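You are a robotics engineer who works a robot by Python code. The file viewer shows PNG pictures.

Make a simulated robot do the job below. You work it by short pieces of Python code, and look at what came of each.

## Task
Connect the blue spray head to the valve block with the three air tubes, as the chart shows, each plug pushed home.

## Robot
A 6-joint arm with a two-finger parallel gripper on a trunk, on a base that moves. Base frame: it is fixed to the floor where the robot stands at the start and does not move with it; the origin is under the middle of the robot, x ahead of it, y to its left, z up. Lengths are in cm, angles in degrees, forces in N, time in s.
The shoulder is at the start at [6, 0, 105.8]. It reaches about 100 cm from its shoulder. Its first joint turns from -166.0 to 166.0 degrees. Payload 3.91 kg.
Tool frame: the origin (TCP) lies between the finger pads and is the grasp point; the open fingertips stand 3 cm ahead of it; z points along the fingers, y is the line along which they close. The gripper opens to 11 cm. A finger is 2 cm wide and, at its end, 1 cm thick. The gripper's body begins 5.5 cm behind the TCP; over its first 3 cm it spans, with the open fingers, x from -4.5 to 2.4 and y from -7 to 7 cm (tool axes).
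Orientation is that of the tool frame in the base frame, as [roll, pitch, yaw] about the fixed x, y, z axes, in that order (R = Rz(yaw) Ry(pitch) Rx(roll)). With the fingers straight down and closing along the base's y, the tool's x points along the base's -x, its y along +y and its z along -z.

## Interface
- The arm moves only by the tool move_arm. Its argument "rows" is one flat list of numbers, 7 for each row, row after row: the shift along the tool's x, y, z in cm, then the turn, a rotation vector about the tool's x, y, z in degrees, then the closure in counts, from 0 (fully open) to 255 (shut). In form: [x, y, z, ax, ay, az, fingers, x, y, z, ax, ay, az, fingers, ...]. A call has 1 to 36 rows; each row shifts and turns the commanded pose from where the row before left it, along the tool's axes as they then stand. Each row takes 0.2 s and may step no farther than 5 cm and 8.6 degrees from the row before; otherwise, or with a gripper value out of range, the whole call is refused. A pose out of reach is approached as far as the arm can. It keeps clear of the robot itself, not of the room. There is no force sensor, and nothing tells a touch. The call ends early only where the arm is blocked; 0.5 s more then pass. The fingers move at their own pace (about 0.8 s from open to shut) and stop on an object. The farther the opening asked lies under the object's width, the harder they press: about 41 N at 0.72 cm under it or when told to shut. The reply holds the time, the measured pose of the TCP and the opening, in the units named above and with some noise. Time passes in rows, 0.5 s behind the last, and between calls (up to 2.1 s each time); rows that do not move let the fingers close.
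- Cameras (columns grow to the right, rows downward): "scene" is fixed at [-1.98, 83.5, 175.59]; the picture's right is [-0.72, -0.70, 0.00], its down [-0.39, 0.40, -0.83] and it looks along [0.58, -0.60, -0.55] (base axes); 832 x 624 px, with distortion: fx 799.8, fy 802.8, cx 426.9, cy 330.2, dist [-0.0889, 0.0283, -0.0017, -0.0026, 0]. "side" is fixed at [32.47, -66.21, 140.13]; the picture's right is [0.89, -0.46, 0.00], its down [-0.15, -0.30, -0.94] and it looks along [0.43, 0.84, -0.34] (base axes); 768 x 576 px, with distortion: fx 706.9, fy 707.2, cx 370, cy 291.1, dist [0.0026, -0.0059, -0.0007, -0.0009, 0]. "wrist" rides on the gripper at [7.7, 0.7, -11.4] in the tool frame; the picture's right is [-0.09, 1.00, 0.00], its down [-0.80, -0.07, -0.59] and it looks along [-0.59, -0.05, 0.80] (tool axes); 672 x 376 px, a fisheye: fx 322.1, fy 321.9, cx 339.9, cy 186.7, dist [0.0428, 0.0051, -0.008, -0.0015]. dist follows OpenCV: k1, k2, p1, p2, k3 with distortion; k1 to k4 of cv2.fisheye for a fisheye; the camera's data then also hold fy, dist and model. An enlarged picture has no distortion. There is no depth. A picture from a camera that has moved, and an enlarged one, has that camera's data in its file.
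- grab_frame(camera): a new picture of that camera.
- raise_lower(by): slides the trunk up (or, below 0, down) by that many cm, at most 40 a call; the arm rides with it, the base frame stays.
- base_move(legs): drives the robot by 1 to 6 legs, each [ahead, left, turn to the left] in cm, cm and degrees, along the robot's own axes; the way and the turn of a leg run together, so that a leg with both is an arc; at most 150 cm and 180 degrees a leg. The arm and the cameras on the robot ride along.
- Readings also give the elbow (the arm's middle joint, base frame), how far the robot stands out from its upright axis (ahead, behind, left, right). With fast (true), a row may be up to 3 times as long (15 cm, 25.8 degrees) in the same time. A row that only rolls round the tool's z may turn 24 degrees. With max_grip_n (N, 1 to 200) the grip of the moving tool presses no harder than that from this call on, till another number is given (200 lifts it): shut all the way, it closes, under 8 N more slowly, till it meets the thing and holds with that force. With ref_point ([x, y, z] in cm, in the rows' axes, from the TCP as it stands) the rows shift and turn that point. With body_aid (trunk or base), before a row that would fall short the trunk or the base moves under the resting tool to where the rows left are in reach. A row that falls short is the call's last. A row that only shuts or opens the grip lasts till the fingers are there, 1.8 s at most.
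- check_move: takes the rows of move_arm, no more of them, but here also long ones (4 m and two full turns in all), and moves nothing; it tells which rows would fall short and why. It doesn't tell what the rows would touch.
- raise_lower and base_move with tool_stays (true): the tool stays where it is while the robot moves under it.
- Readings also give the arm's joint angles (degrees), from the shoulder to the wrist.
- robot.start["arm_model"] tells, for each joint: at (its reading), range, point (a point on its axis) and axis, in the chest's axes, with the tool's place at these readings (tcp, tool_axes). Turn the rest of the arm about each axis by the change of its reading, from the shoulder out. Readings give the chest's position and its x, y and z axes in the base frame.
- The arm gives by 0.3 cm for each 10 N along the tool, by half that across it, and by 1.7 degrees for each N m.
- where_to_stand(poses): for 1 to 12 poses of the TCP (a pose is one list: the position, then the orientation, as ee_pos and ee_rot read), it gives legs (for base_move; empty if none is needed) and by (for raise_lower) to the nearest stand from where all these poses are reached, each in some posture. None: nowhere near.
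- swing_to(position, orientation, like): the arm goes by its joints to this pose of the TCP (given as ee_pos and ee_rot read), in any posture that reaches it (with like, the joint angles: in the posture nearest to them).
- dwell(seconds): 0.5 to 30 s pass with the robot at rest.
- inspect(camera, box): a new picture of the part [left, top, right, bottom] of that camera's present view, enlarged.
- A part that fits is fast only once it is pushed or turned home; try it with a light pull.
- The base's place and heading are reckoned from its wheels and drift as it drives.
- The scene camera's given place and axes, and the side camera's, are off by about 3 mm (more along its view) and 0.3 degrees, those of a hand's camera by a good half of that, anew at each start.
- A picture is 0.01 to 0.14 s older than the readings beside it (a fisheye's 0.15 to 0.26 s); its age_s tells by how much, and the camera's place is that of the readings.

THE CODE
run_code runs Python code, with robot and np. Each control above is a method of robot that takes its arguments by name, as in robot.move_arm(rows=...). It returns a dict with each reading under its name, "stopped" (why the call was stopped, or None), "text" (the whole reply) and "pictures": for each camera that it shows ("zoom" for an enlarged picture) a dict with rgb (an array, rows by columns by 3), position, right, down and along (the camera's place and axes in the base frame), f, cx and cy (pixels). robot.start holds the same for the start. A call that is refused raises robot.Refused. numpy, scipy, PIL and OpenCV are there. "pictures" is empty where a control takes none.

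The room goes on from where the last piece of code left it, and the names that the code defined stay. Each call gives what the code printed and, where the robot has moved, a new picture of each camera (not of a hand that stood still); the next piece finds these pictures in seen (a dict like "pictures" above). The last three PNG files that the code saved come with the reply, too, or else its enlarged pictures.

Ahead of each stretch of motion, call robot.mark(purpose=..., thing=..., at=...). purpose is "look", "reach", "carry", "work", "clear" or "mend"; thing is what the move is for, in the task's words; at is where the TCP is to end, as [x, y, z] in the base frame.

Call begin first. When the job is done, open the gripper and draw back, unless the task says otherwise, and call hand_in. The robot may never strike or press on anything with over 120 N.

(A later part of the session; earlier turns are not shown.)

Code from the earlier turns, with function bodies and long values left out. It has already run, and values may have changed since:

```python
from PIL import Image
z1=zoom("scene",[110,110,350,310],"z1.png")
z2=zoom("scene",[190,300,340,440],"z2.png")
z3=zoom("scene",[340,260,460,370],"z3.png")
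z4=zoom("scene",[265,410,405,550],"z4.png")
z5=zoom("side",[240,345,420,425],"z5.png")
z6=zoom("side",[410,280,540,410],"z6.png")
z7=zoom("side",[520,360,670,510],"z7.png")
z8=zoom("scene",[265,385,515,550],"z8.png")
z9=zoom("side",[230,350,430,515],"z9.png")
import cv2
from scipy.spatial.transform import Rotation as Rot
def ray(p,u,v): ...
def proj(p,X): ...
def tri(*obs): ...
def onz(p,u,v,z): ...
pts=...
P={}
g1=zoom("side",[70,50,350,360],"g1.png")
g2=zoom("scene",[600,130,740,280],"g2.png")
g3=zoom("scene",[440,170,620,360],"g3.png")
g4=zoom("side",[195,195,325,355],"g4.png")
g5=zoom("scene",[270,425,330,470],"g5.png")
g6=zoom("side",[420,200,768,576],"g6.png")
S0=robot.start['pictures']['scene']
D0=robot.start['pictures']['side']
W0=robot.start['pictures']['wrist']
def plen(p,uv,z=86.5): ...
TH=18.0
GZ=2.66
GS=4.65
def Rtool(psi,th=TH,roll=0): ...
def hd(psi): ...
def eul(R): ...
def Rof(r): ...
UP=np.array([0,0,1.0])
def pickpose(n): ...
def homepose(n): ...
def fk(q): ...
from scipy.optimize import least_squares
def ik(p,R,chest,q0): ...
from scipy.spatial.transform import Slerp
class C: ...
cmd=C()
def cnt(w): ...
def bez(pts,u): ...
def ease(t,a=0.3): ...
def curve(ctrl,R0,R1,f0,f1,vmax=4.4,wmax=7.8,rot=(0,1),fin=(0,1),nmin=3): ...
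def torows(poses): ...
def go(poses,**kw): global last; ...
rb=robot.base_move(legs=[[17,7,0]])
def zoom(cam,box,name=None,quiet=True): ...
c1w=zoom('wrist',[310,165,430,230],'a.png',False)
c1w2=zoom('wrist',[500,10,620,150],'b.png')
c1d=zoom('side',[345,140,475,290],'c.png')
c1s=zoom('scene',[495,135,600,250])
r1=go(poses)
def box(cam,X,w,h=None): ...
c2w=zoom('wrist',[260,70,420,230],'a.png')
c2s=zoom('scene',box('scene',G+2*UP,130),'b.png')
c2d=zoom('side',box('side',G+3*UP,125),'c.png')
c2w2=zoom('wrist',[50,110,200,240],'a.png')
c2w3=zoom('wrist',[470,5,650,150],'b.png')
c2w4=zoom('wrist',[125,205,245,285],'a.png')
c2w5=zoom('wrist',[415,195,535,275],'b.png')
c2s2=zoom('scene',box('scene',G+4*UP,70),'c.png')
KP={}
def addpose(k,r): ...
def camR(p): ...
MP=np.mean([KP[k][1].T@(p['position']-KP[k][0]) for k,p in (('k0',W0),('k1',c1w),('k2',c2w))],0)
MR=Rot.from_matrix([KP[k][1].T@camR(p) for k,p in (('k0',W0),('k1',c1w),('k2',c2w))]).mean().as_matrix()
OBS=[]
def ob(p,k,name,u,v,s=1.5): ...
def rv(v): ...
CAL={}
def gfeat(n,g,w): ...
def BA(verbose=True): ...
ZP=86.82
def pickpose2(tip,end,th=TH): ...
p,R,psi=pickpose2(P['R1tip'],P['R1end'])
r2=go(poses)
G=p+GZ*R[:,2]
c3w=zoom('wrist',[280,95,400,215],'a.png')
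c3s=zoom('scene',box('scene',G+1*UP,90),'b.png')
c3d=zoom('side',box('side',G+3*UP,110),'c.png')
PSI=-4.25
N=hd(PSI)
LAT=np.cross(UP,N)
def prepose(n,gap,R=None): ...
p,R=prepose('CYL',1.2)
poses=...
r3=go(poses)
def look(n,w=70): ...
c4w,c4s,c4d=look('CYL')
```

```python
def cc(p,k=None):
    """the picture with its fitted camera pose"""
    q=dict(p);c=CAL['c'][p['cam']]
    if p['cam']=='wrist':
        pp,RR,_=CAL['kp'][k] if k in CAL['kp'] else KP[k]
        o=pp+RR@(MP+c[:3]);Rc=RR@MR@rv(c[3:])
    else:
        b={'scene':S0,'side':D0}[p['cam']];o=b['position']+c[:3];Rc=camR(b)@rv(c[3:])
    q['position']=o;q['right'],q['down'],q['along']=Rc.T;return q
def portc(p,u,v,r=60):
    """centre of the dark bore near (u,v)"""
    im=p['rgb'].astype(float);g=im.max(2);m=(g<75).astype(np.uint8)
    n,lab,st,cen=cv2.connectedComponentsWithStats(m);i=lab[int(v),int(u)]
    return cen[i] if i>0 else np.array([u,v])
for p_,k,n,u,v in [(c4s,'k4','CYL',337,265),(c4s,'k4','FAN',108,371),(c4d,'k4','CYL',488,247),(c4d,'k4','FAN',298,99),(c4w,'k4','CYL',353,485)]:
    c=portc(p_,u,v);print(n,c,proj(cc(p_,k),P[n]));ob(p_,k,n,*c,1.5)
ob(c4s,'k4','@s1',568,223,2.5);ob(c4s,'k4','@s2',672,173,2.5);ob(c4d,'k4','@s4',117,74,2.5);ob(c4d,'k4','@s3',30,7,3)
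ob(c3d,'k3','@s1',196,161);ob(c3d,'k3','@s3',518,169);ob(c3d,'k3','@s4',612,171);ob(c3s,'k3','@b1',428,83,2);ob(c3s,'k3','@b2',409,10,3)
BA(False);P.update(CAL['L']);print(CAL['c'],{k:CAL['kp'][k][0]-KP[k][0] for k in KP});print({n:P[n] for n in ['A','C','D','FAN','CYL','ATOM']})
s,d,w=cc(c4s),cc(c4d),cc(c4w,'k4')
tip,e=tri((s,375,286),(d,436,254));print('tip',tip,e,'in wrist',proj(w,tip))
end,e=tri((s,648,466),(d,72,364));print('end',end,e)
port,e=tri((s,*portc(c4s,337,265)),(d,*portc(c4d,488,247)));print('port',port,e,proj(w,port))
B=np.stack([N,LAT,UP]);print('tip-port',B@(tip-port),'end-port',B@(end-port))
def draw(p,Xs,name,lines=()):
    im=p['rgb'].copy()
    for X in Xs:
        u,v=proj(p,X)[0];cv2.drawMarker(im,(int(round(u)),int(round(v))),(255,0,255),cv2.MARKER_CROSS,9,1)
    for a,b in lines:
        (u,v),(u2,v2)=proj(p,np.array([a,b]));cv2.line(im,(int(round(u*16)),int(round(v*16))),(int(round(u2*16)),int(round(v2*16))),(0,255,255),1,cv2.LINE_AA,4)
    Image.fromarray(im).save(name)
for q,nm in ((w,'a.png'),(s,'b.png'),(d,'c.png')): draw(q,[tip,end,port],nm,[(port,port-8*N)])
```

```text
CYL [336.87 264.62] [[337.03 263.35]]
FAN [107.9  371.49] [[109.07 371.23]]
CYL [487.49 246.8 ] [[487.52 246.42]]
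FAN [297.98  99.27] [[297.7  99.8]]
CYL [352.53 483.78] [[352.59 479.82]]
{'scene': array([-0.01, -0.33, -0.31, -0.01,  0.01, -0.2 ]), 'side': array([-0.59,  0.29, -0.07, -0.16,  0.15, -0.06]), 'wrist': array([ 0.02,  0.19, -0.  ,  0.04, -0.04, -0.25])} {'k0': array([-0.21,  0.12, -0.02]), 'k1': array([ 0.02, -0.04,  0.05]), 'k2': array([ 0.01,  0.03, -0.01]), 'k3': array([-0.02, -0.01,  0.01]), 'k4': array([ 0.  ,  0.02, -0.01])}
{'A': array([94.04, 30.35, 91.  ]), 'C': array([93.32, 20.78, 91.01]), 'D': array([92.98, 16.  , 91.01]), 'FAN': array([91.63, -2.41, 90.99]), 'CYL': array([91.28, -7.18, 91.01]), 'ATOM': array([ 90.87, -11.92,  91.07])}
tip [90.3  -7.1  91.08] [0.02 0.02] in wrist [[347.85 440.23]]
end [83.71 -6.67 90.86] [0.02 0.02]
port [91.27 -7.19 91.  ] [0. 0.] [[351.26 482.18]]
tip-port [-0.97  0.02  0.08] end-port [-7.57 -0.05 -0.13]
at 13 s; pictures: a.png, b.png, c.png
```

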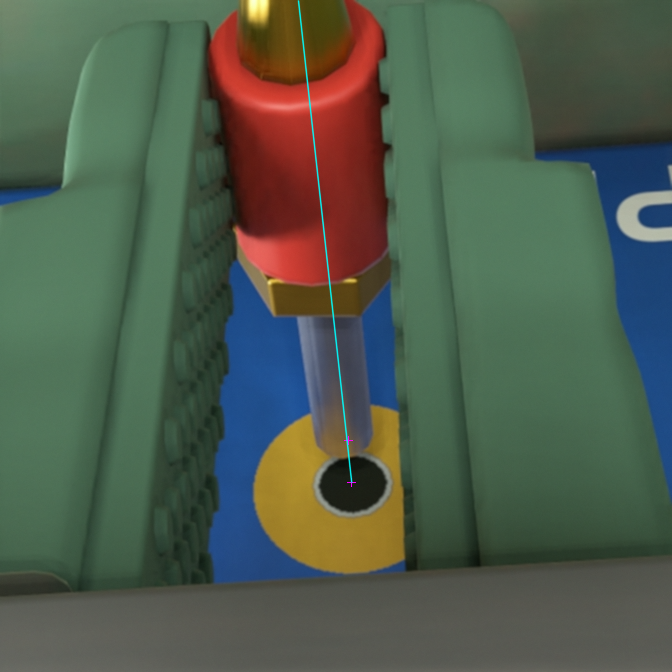

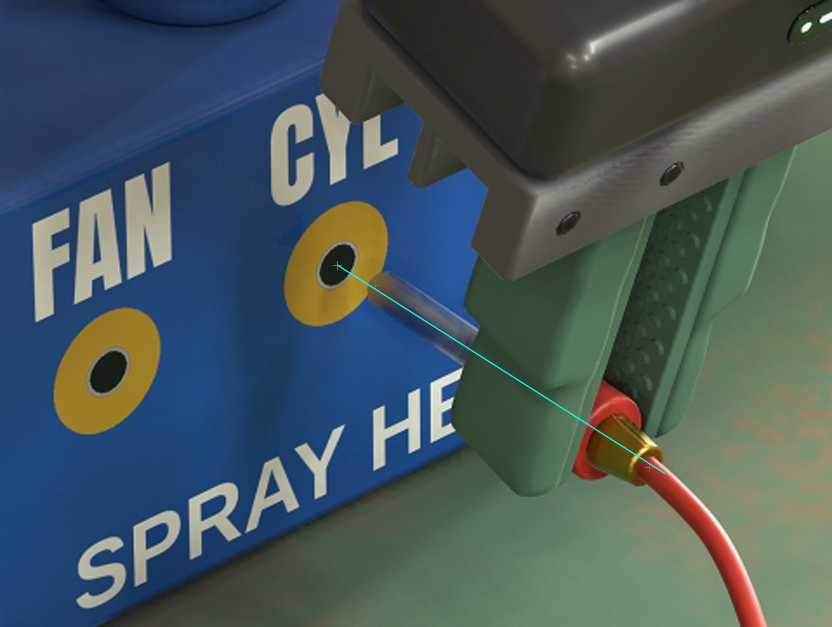

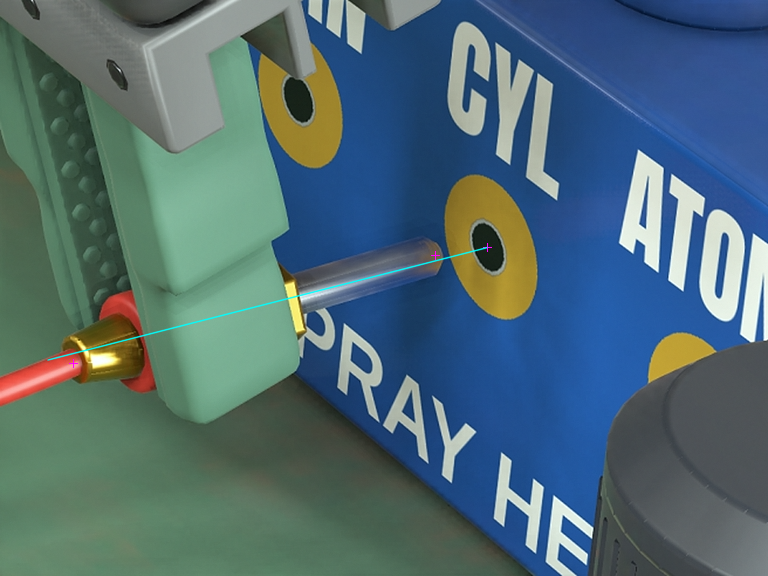

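```python
def alignrot(tip,end):
    a=(tip-end)/np.linalg.norm(tip-end);ax=np.cross(a,N);return Rot.from_rotvec(ax/max(np.linalg.norm(ax),1e-9)*np.arcsin(np.linalg.norm(ax))).as_matrix()
def insert_poses(tip,end,port,ptool,depth,f=255):
    dR=alignrot(tip,end);gap=(port-tip)@N
    R1=dR@cmd.R
    # where the commanded TCP has to be for the tip to stand in the port's mouth
    pm=cmd.p+(port-tip)+(np.eye(3)-dR)@(tip-ptool)
    sl=Slerp([0,1],Rot.from_matrix([cmd.R,R1]))
    p0=pm-gap*N;poses=[]
    for w,s in ((.6,-gap*.85),(1,-gap*.6),(1,-gap*.35),(1,-.1),(1,.25)):
        poses.append((cmd.p+(p0-cmd.p)*w+(gap+s)*N,sl(w).as_matrix(),f))
    for s in (.75,1.35,1.95,2.45,2.8):
        if s<depth-.1: poses.append((pm+s*N,R1,f))
    poses.append((pm+depth*N,R1,f))
    return poses,pm,R1
poses,pm,R1=insert_poses(tip,end,port,CAL['kp']['k4'][0],3.25)
robot.mark(purpose='work',thing='red tube plug into CYL',at=[float(x) for x in pm+3*N])
r4=go(poses);addpose('k5',r4)
print('advance',B@(np.array(r4['ee_pos'])-np.array(r3['ee_pos'])))
c5w,c5s,c5d=look('CYL')
```

```text
n 11 t 15.7 stopped None pos [88.73, -7.01, 93.7] err [-0.15 -0.05  0.07] rot err [-0.06  0.32  0.19] open 1.32 q [6.7, 54.6, 0.0, 63.4, 0.5, 46.2, -2.2]
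advance [4.   0.07 0.12]
at 16 s; pictures: scene, wrist, side, a.png, b.png, c.png
```

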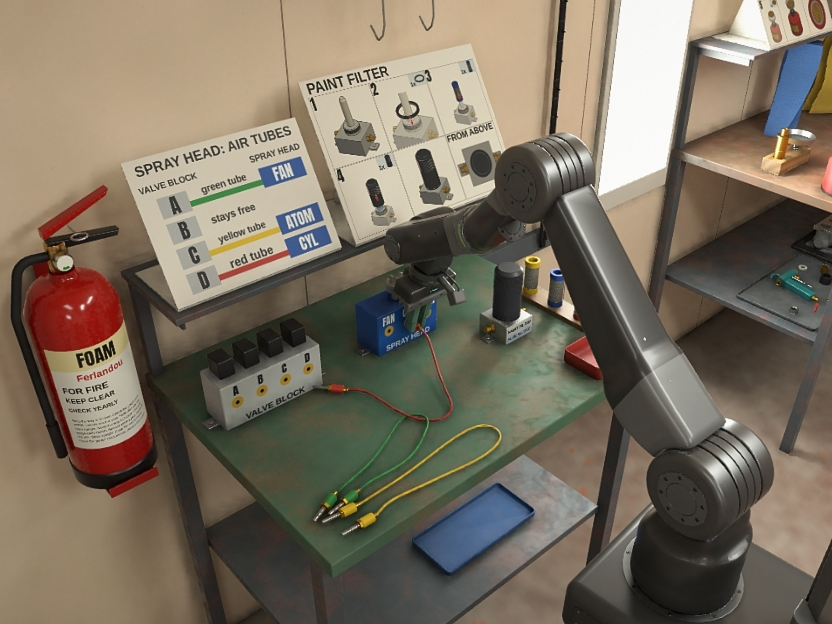

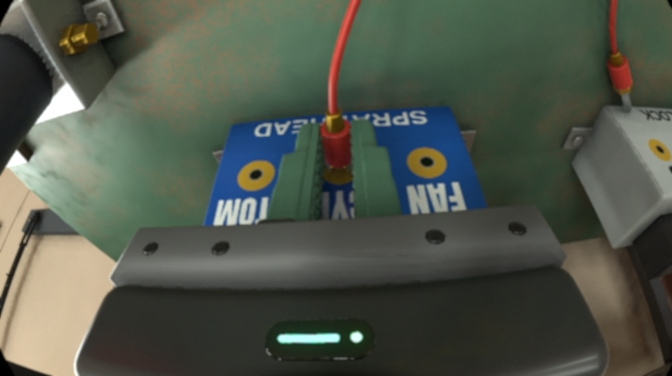

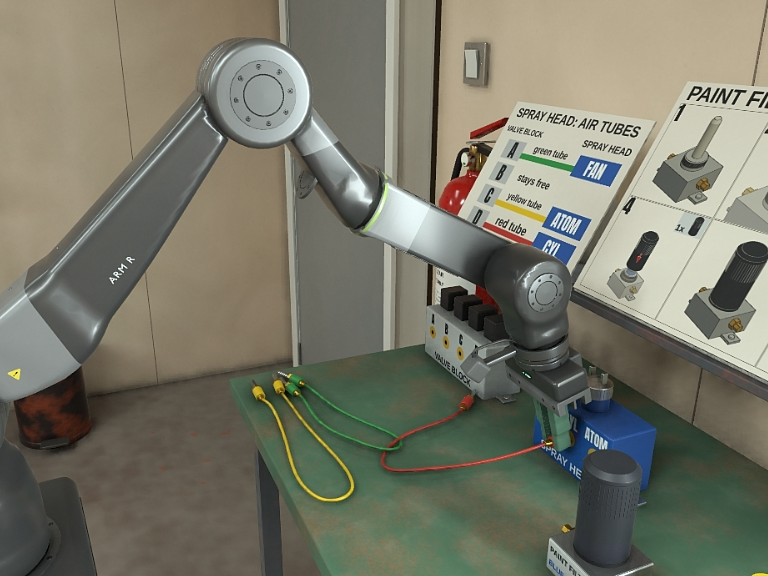

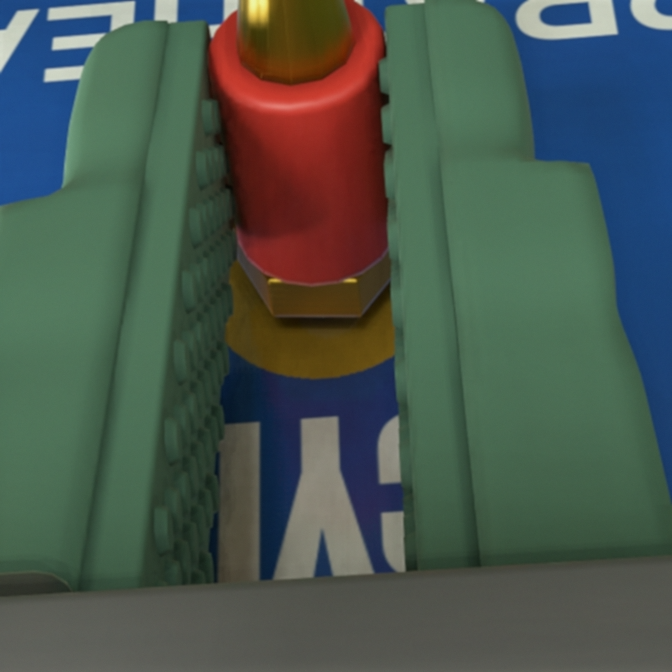

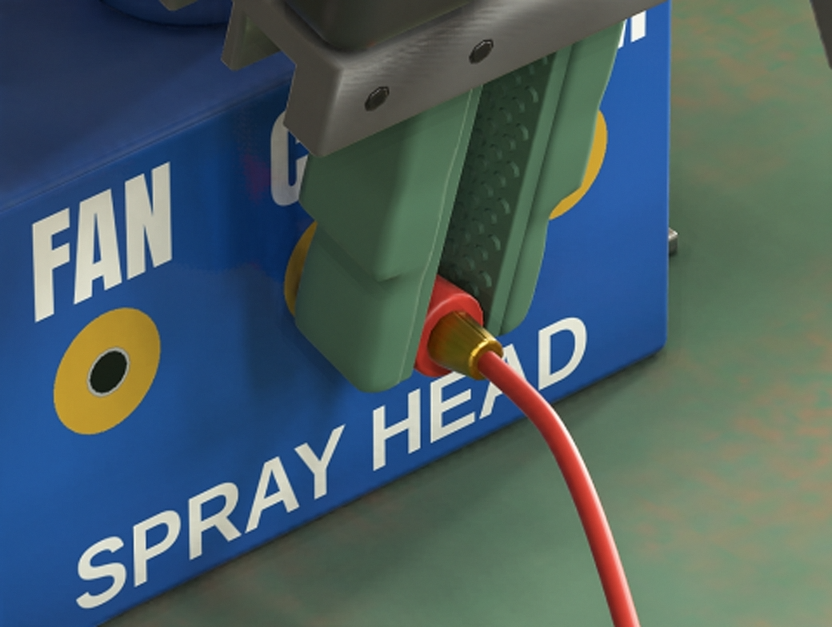

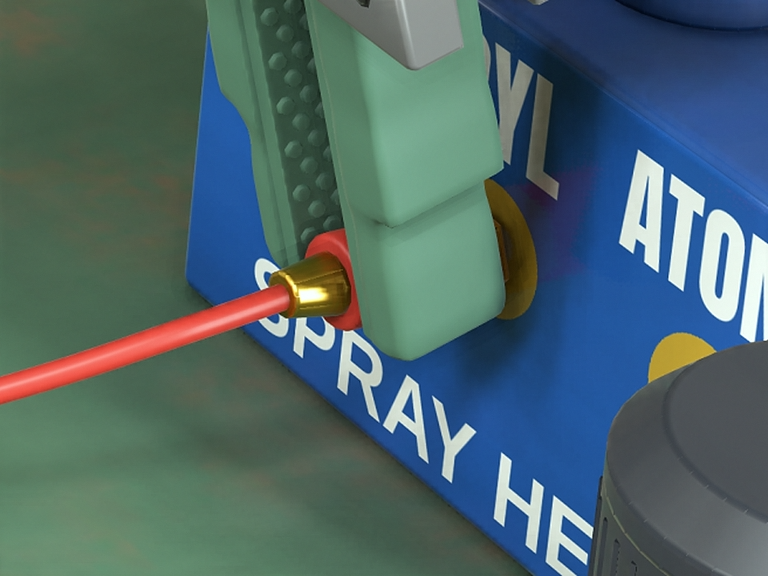

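```python
e5,e=tri((cc(c5s),486,361),(cc(c5d),281,298));print(B@(e5-port),e,B@(e5-end))
print('cam advance',B@(c5w['position']-c4w['position']))
t1=zoom('scene',[295,345,475,465],'a.png')
t2=zoom('scene',[300,475,390,545],'b.png')
t3=zoom('side',[240,355,340,420],'c.png')
```

```text
[-3.77  0.05  0.01] [0.01 0.01] [3.8  0.1  0.14]
cam advance [4.39 0.11 0.68]
at 16 s; pictures: a.png, b.png, c.png
```

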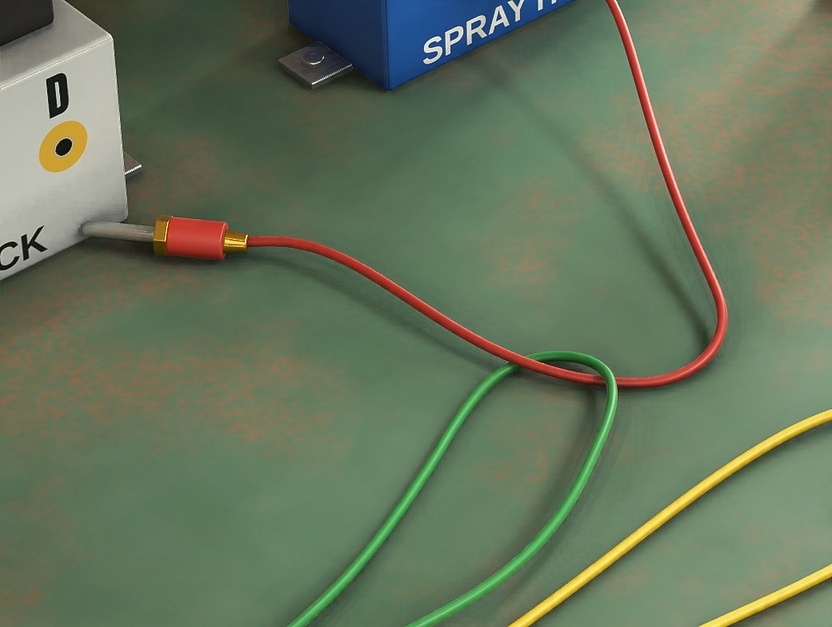

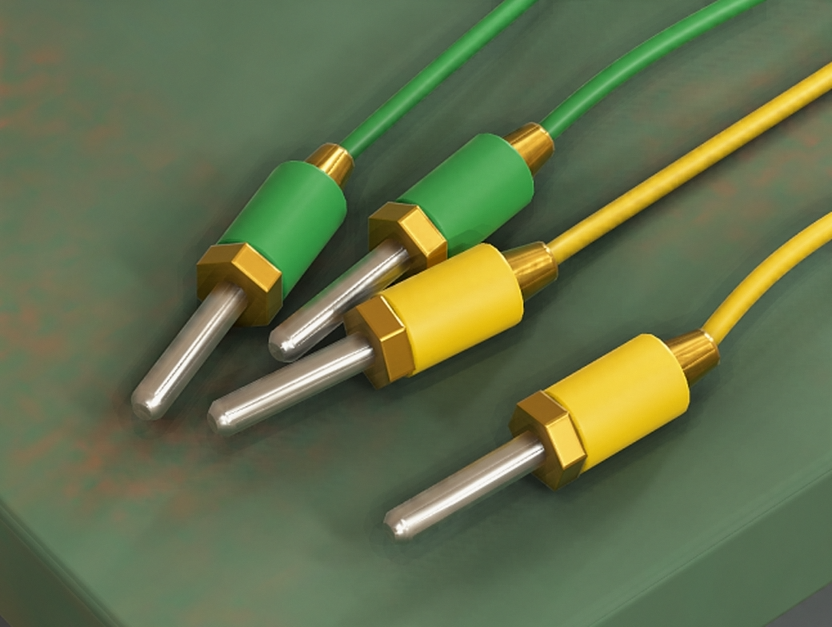

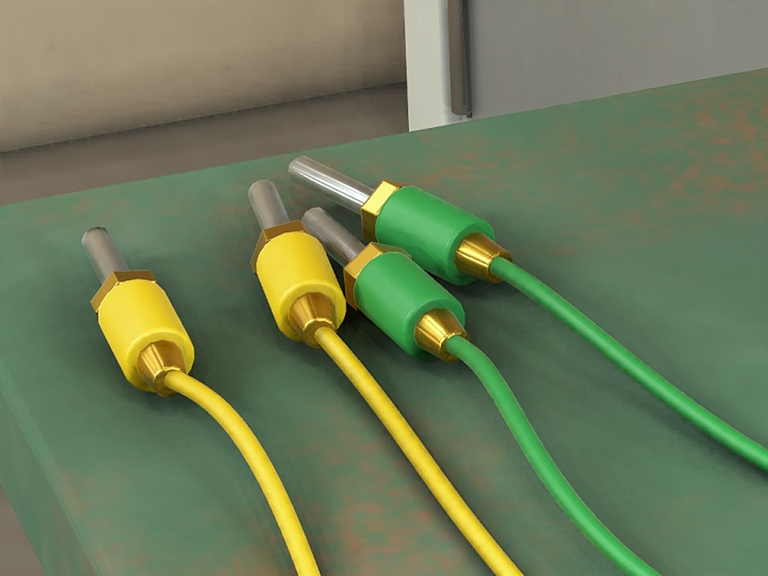

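```python
w=cc(c5w,'k5')
def onplane(p,u,v,X0,n):
    o,d=ray(p,u,v);return o+d*((X0-o)@n)/(d@n)
# ring size from the free port
for uv in [(349,573),(254,487)]: print('ring',B@(onplane(cc(c4w,'k4'),*uv,port,N)-onplane(cc(c4w,'k4'),352.5,483.8,port,N)))
ringtop=onplane(w,318,378,port,N);print('ring top',B@(ringtop-port))
for h in (0.70,0.736,0.78):
    a=onplane(w,275,316,port+h*UP,UP);b=onplane(w,360,315,port+h*UP,UP);c=onplane(w,316,282,port+h*UP,UP)
    print(h,B@(a-port),B@(b-port),B@(c-port))
w4=cc(c4w,'k4')
for h in (0.70,0.736,0.78):
    a=onplane(w4,275,315,port+h*UP,UP);b=onplane(w4,360,314,port+h*UP,UP);print('before',h,B@(a-port),B@(b-port))
q=zoom('wrist',[318,150,358,190],'a.png')
q2=zoom('side',box('side',port,30),'b.png')
```

```text
ring [-0.   -0.08  1.13]
ring [-0.   -1.1  -0.04]
ring top [-0.   -0.12  1.39]
0.7 [-0.08 -0.49  0.7 ] [-0.01  0.29  0.7 ] [-0.51 -0.08  0.7 ]
0.736 [-0.13 -0.49  0.74] [-0.05  0.29  0.74] [-0.55 -0.07  0.74]
0.78 [-0.18 -0.48  0.78] [-0.11  0.29  0.78] [-0.6  -0.07  0.78]
before 0.7 [-4.03 -0.49  0.7 ] [-3.96  0.29  0.7 ]
before 0.736 [-4.07 -0.48  0.74] [-4.01  0.29  0.74]
before 0.78 [-4.13 -0.48  0.78] [-4.06  0.29  0.78]
at 16 s; pictures: a.png, b.png
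```

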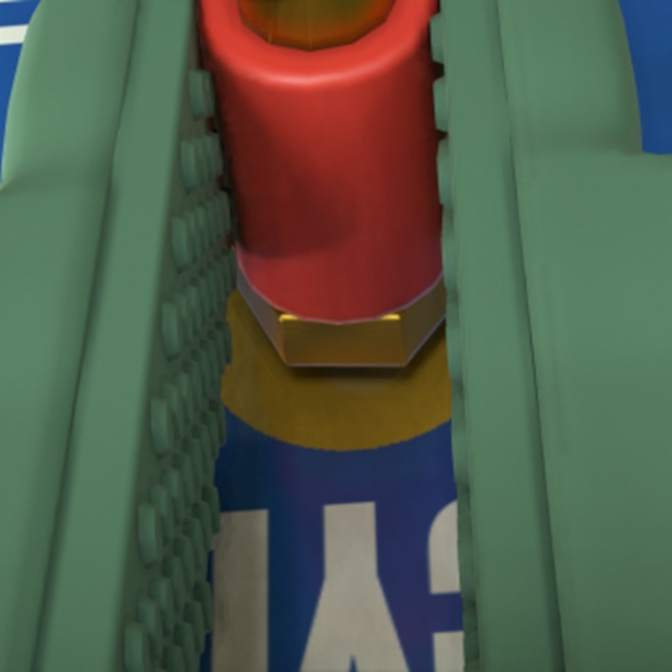

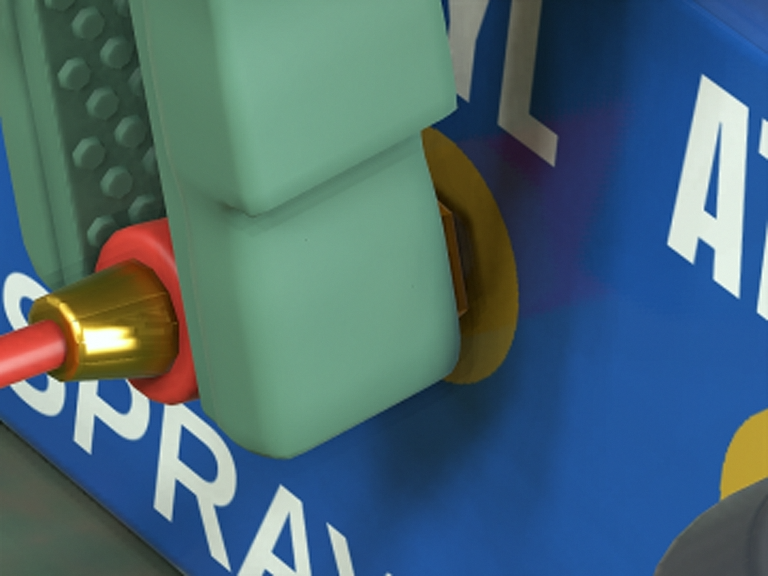

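```python
r5=go([(pm+3.42*N,R1,255),(pm+3.58*N,R1,255)]);addpose('k6',r5)
print('advance',B@(np.array(r5['ee_pos'])-np.array(r4['ee_pos'])))
c6w,c6s,c6d=look('CYL')
```

```text
n 2 t 16.3 stopped None pos [88.87, -7.0, 93.51] err [-0.34 -0.01 -0.12] rot err [-0.04  0.62  0.09] open 1.32 q [6.7, 54.9, 0.0, 62.8, 0.6, 46.8, -2.4]
advance [ 0.14  0.02 -0.19]
at 16 s; pictures: scene, wrist, side, a.png, b.png, c.png
```

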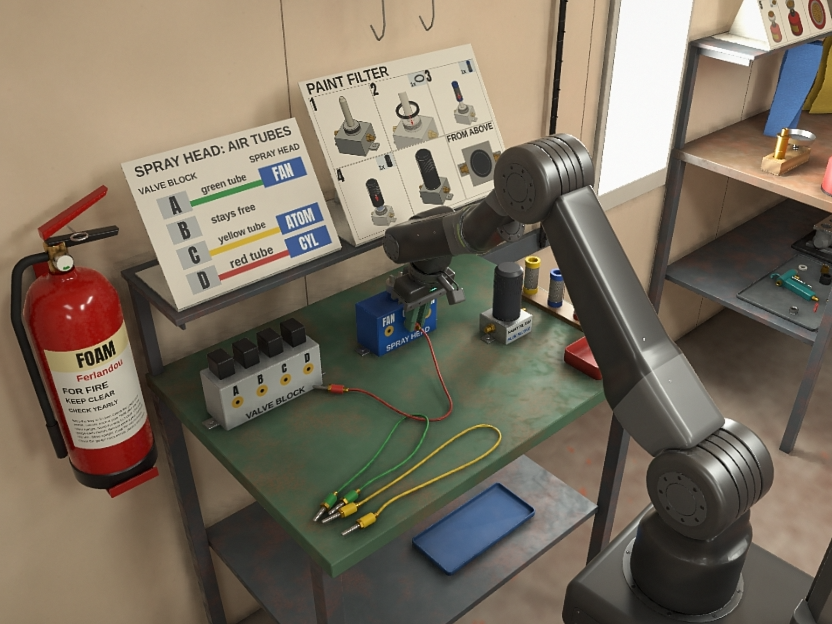

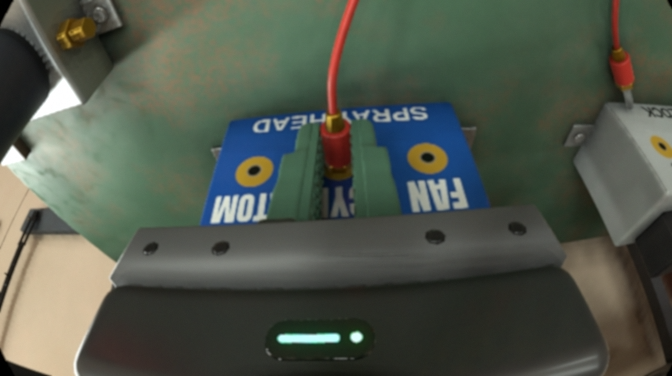

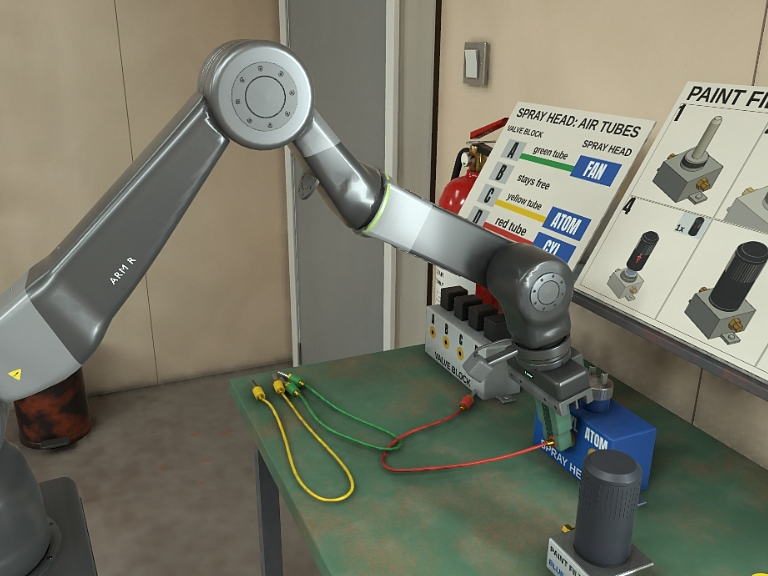

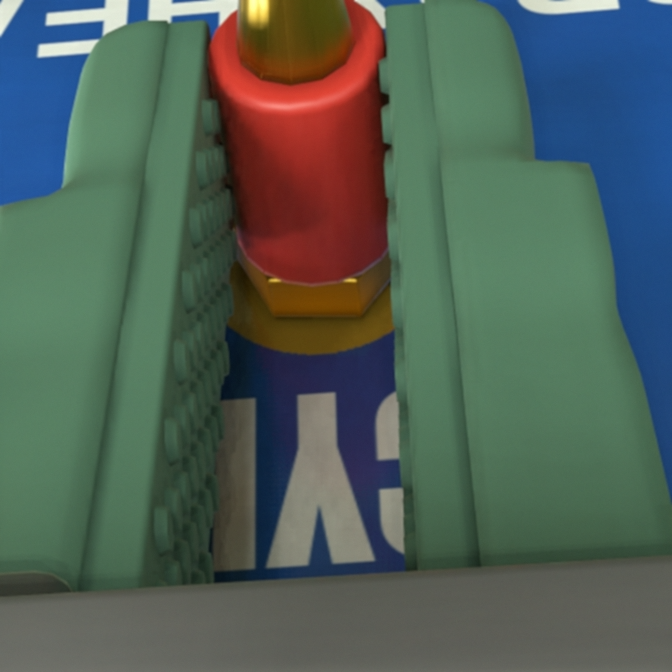

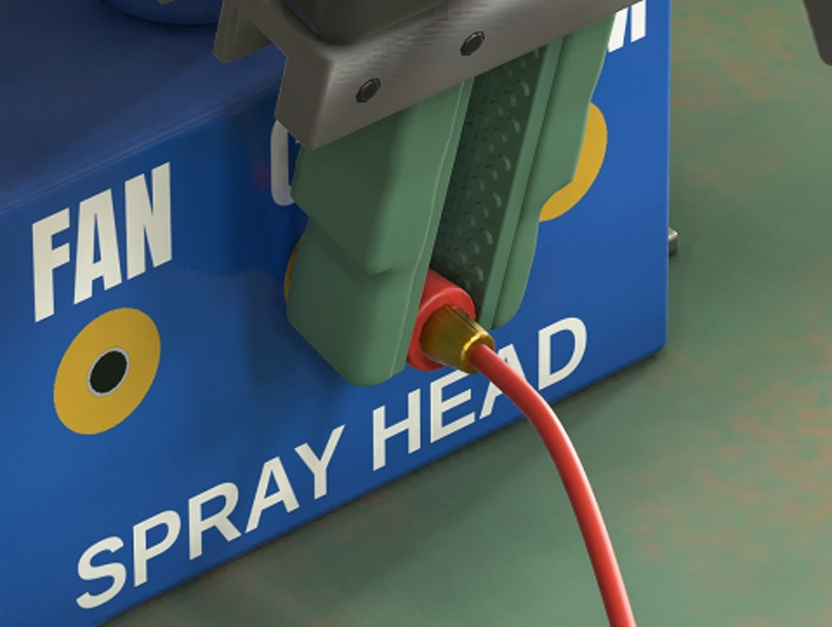

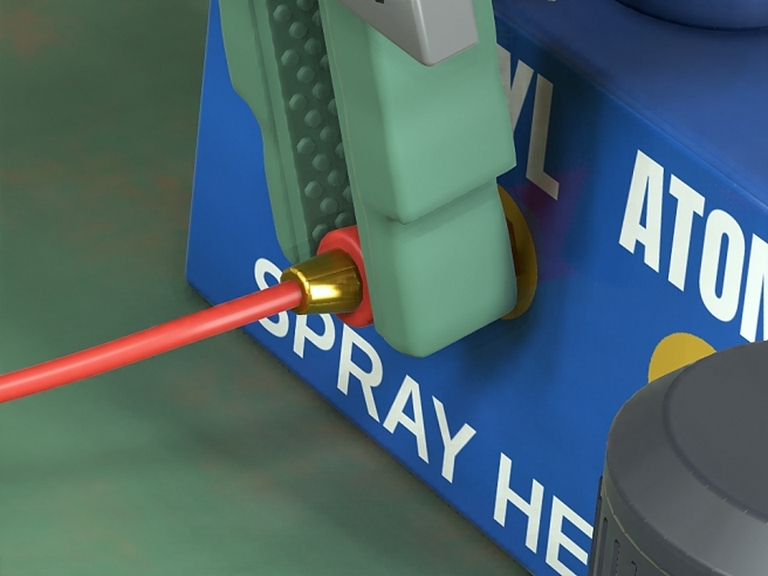

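```python
e6,e=tri((cc(c6s),478,355),(cc(c6d),292,294));print(B@(e6-port),e,B@(e6-e5))
for pic,k,vv in ((c5w,'k5',378),(c6w,'k6',354)):
    w=cc(pic,k);rt=onplane(w,316,vv,port,N);hx=onplane(w,316,317,port,N);print(B@(rt-port),B@(hx-port),(rt-hx)[2])
a=np.hstack([cv2.resize(p['rgb'][190:330,440:560],None,fx=3,fy=3,interpolation=cv2.INTER_CUBIC) for p in (c5d,c6d)])
Image.fromarray(np.clip(a.astype(float)*1.8,0,255).astype(np.uint8)).save('a.png')
print(c6w['f'])
```

```text
[-3.58  0.05  0.03] [0.01 0.01] [0.2  0.   0.02]
[ 0.   -0.13  1.39] [-0.   -0.12  0.68] 0.7151757071712979
[ 0.   -0.1   1.02] [ 0.   -0.1   0.58] 0.43574043842161814
1841.0
at 16 s; pictures: a.png
```

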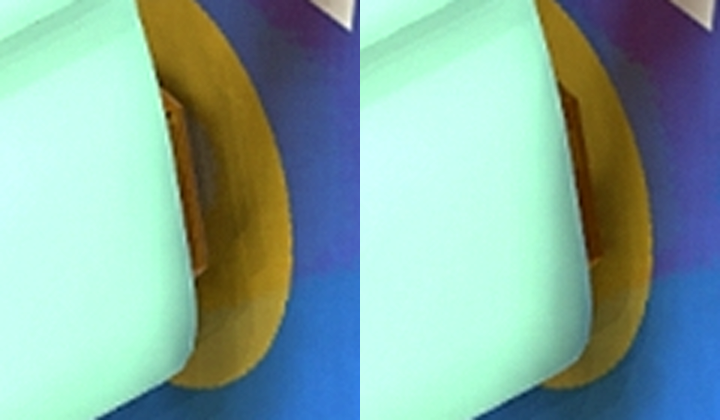

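```python
robot.mark(purpose='work',thing='red tube plug in CYL, light pull',at=[float(x) for x in pm+2.88*N])
r6=go([(pm+3.2*N,R1,255),(pm+2.88*N,R1,255)]);addpose('k7',r6)
c7w,c7s,c7d=look('CYL')
t4=zoom('side',[430,370,530,440])
t5=zoom('scene',[300,360,380,420])
```

```text
n 2 t 17.0 stopped None pos [88.9, -7.07, 93.7] err [ 0.39 -0.14  0.07] rot err [-0.12 -0.37  0.09] open 1.32 q [6.7, 54.3, 0.0, 64.1, 0.7, 44.9, -2.4]
at 17 s; pictures: scene, wrist, side, a.png, b.png, c.png
```

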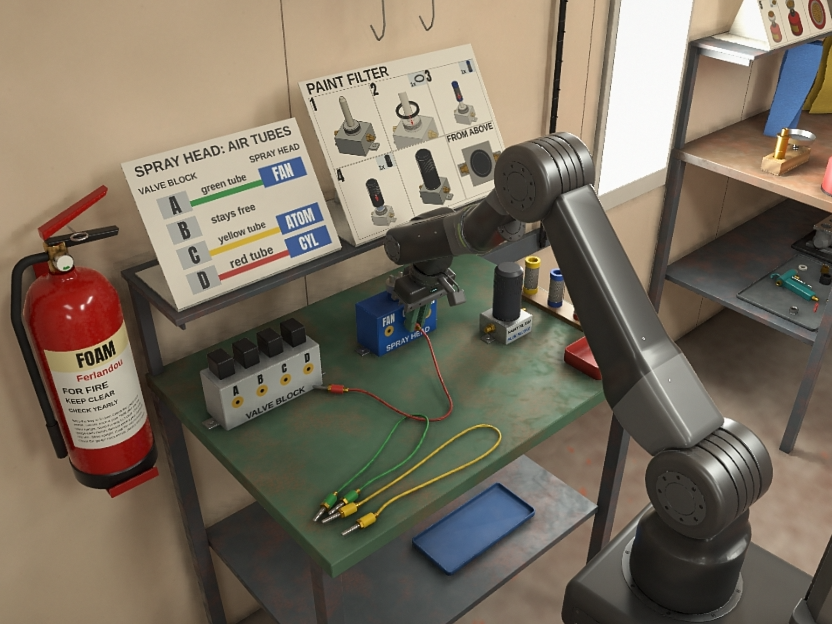

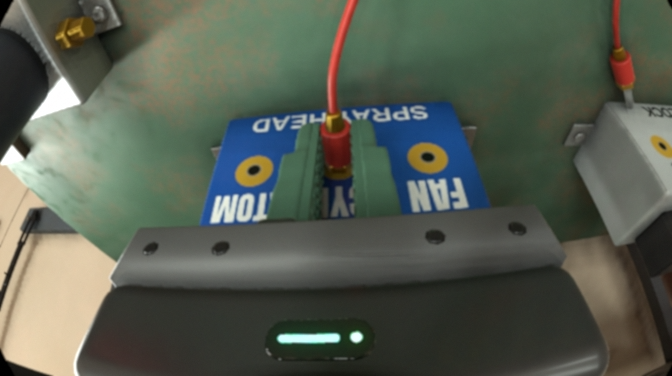

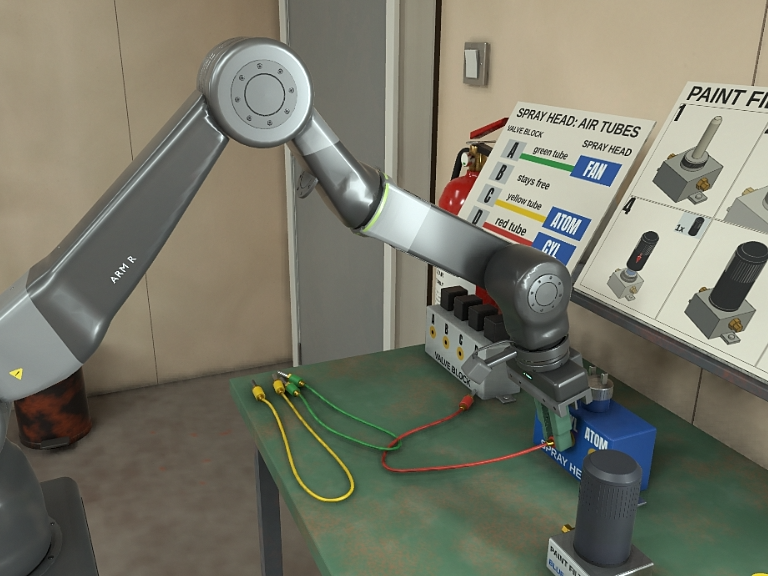

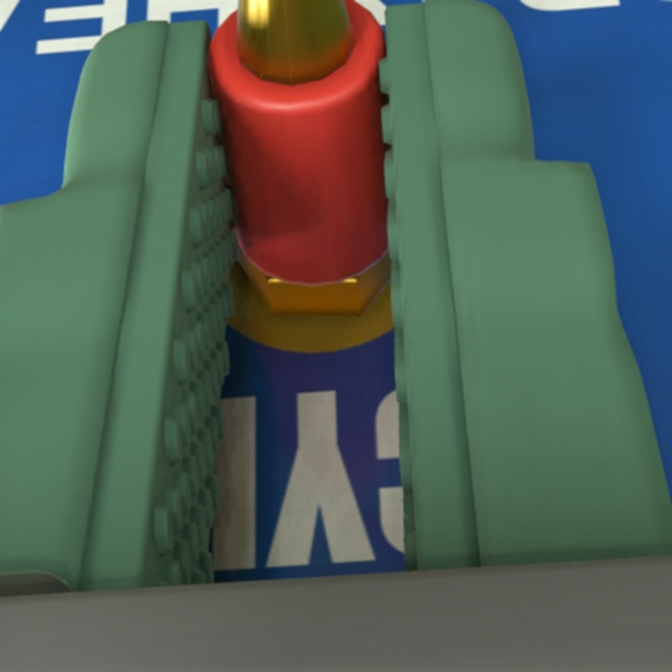

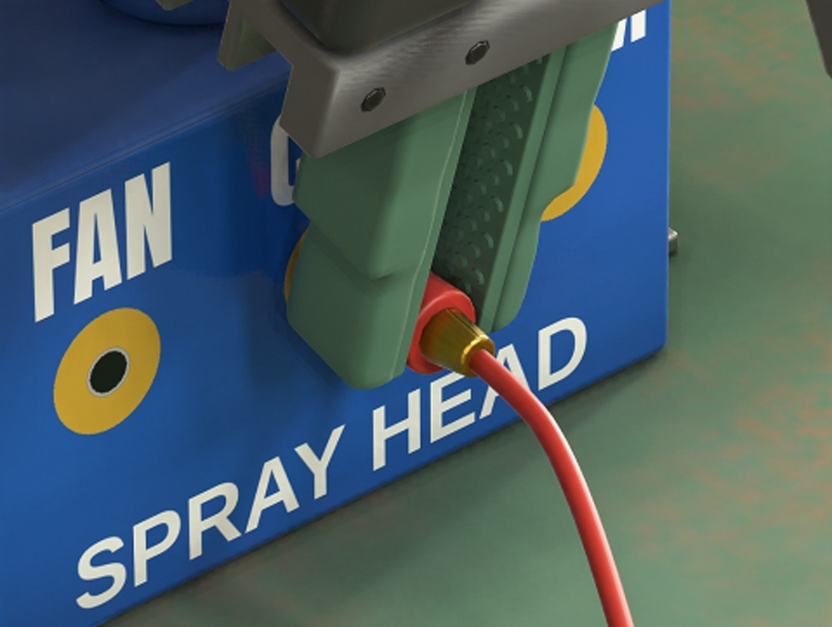

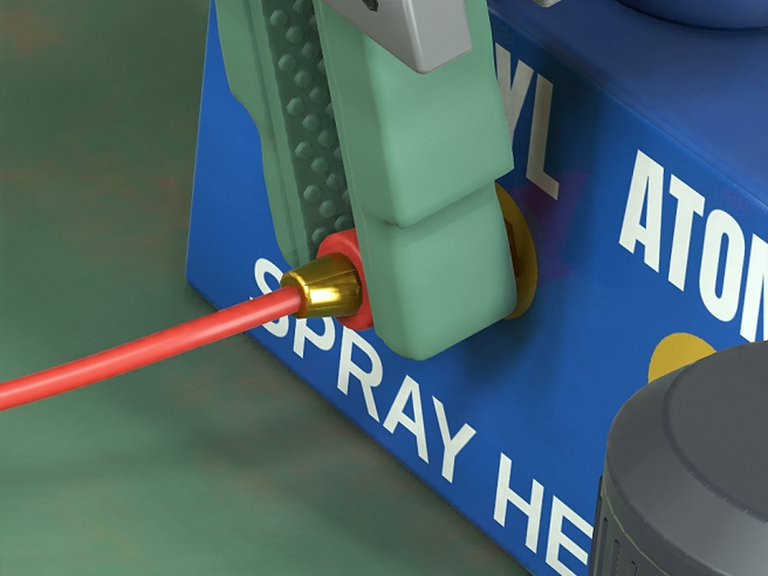

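```python
Image.fromarray(t4['rgb']).save('a.png');Image.fromarray(t5['rgb']).save('b.png')
t6=zoom('wrist',[585,20,672,130],'c.png')
```

```text
at 17 s; pictures: a.png, b.png, c.png
```

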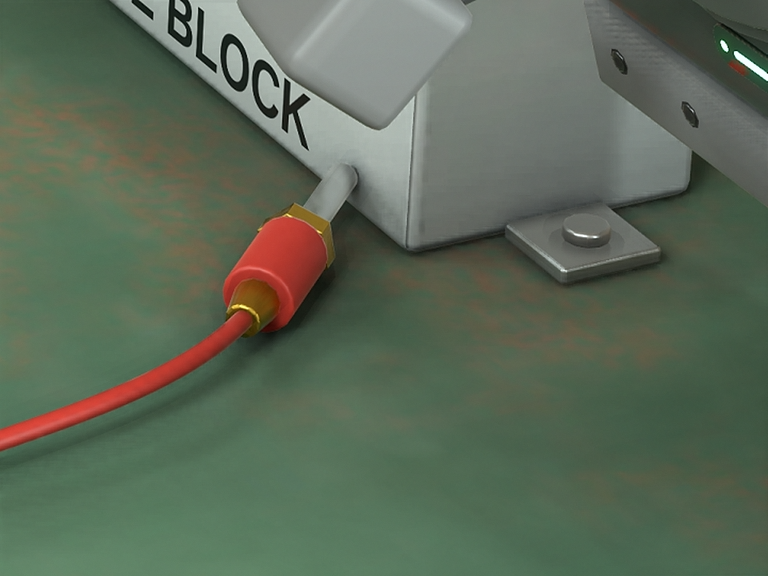

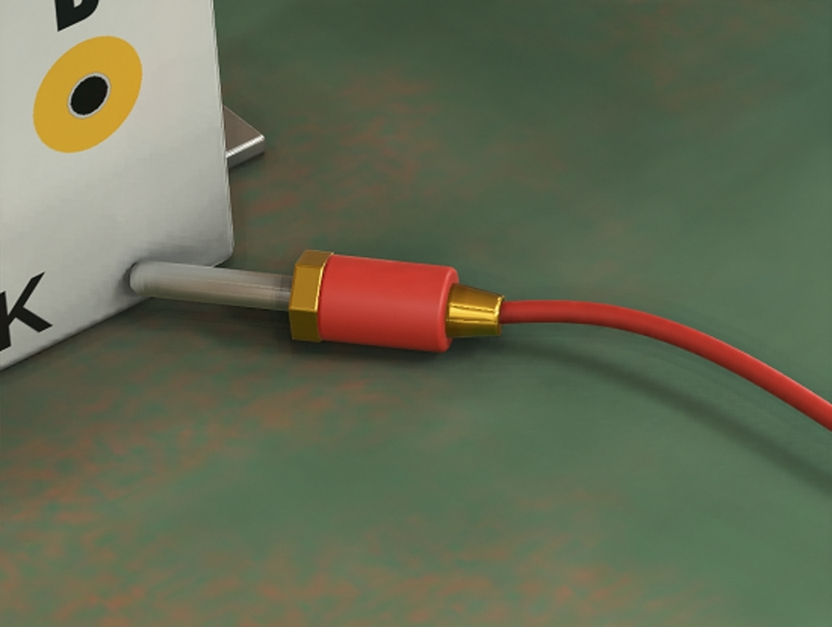

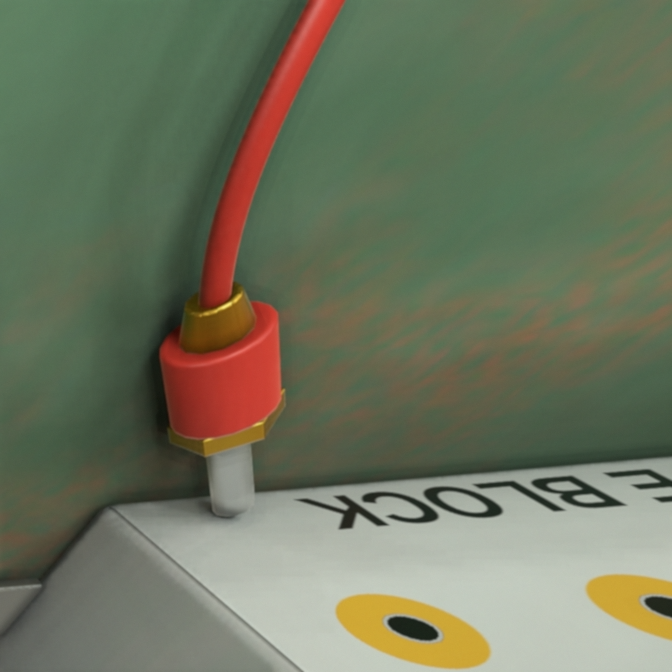

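```python
tipR,e1=tri((cc(t4),345,177),(cc(t5),131,277));endR,e2=tri((cc(t4),243,320),(cc(t5),502,314));print(tipR,e1,endR,e2,np.linalg.norm(tipR-endR))
def boxpts(x,y,z,n=7):
    g=np.stack(np.meshgrid(np.linspace(*x,n),np.linspace(*y,n+4),np.linspace(*z,n)),-1).reshape(-1,3);return g
def grippts(w):
    return np.vstack([boxpts((-4.5,2.4),(-6,6),(-11,-5.5)),boxpts((-4,4),(-4,4),(-24,-11)),boxpts((-1,1),(w/2,w/2+1.1),(0.5,3),4),boxpts((-1,1),(-w/2-1.1,-w/2),(0.5,3),4),
      boxpts((-1,1),(w/2,w/2+1.5),(-5.5,.5),4),boxpts((-1,1),(-w/2-1.5,-w/2),(-5.5,.5),4),boxpts((6.8,10.5),(-1,2.4),(-14.5,-10.6),3)])
O=P['CYL'].copy();O[2]=0
def loc(X): return (X-O)@B.T
print('local',{n:loc(P[n]) for n in ['vb_tl','vb_tr','sh_tl','sh_tr','sh_trb','A','D']})
OB={'vb':((0,7),(20.4,40.4),(86,95)),'sol':((1.7,5.5),(21.3,39.5),(95,98.6)),'sh':((0,7),(-7.5,7.5),(86,95)),'noz':((1.5,5.5),(-2,2),(95,100.3)),'shelf':((3.3,25),(-40,45),(105,135)),
    'filter':((-12.4,-6.4),(-20.6,-14.6),(86,100.6)),'fbase':((-13,-5.8),(-23,-11.5),(86,90.5))}
def clear(poses,plug=False):
    out={}
    for p,R,f in poses:
        w=max(11*(1-f/255),1.4 if plug else 0);g=grippts(w)
        if plug: g=np.vstack([g,np.array([0,0,GZ])+np.linspace(0,4.65,5)[:,None]*np.array([-np.cos(np.radians(TH)),0,np.sin(np.radians(TH))])])
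        X=loc(p+g@R.T)
        for n,b in OB.items():
            b=np.array(b);d=np.linalg.norm(np.maximum(0,np.maximum(b[:,0]-X,X-b[:,1])),axis=1).min();out[n]=min(out.get(n,99),round(d,2))
        out['table']=min(out.get('table',99),round(X[:,2].min()-86.05,2))
    return {k:float(v) for k,v in out.items()}
p,R,psi=pickpose2(tipR,endR);print(p,psi)
hov=p-2.5*R[:,2]
poses=[(cmd.p,cmd.R,cnt(3.0))]+curve([cmd.p,cmd.p-7*cmd.R[:,2],cmd.p+np.array([-3,9,6]),hov-7*R[:,2],hov],cmd.R,R,cnt(3.0),cnt(3.0),vmax=3.6,rot=(.12,.95))
print(clear(poses),clear([(p,R,cnt(3))]))
for q in poses: print(q[0]+3*q[1][:,2])
```

```text
[92.89 15.54 86.81] [0.04 0.04] [87.63 11.6  86.74] [0.01 0.01] 6.568165893049784
local {'vb_tl': array([ 0.06, 40.2 , 94.87]), 'vb_tr': array([ 0.09, 20.57, 94.92]), 'sh_tl': array([ 0.1 ,  7.3 , 94.87]), 'sh_tr': array([ 0.11, -7.35, 94.86]), 'sh_trb': array([ 6.87, -7.39, 94.89]), 'A': array([-0.03, 37.63, 91.  ]), 'D': array([-0.01, 23.24, 91.01])}
[88.5  12.25 89.35] 36.85522865134002
{'vb': 2.88, 'sol': 4.05, 'sh': 0.96, 'noz': 1.47, 'shelf': 3.74, 'filter': 8.68, 'fbase': 9.13, 'table': 2.52} {'vb': 1.8, 'sol': 3.28, 'sh': 5.57, 'noz': 10.77, 'shelf': 4.78, 'filter': 23.59, 'fbase': 21.95, 'table': 0.14}
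[89.34 -7.   90.75]
[89.21 -6.98 91.18]
[88.69 -6.53 92.83]
[87.87 -4.38 94.91]
[87.32 -0.9  95.81]
[87.11  2.75 95.69]
[87.18  6.29 94.84]
[87.54  9.49 93.17]
[88.11 11.56 90.89]
[88.51 12.24 89.3 ]
[88.62 12.34 88.87]
at 17 s; pictures: none, as the robot has not moved
```

```python
cmd.p=cmd.p+np.array([0.12,-0.05,0.03])
robot.mark(purpose='clear',thing='red tube plug in CYL',at=[float(x) for x in cmd.p])
go([(cmd.p,cmd.R,cnt(3.0))])
robot.mark(purpose='reach',thing='second plug of the red tube',at=[float(x) for x in p])
poses=curve([cmd.p,cmd.p-8*cmd.R[:,2],cmd.p+np.array([-3,9,7]),p-13*R[:,2],p-5*R[:,2],p],cmd.R,R,cnt(3.0),cnt(3.0),vmax=3.2,rot=(.1,.72))
print(clear(poses))
for q in poses[-6:]: print(R.T@(q[0]-p))
r7=go(poses);addpose('k8',r7)
def lookpick(G):
    return zoom('wrist',[280,95,400,215],'a.png'),zoom('scene',box('scene',G+1*UP,90),'b.png'),zoom('side',box('side',G+2*UP,100),'c.png')
c8w,c8s,c8d=lookpick(p+GZ*R[:,2])
```

```text
n 1 t 17.8 stopped None pos [88.68, -6.95, 93.57] err [ 0.05  0.03 -0.09] rot err [ 0.19 -0.1   0.18] open 3.03 q [6.8, 54.2, 0.0, 64.1, 1.1, 45.4, -2.7]
{'vb': 1.8, 'sol': 3.28, 'sh': 0.92, 'noz': 1.44, 'shelf': 3.64, 'filter': 8.65, 'fbase': 9.19, 'table': 0.14}
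[ 1.32 -1.98 -9.21]
[ 0.46 -0.67 -6.45]
[ 0.09 -0.13 -3.56]
[ 0.01 -0.01 -1.42]
[ 0.   -0.   -0.28]
[0. 0. 0.]
n 13 t 21.4 stopped None pos [88.64, 12.22, 89.34] err [ 0.14 -0.03 -0.01] rot err [ 0.04 -0.22  0.21] open 3.03 q [-7.1, 56.7, 0.0, 65.5, 13.2, 42.6, -38.5]
at 21 s; pictures: scene, wrist, side, a.png, b.png, c.png
```

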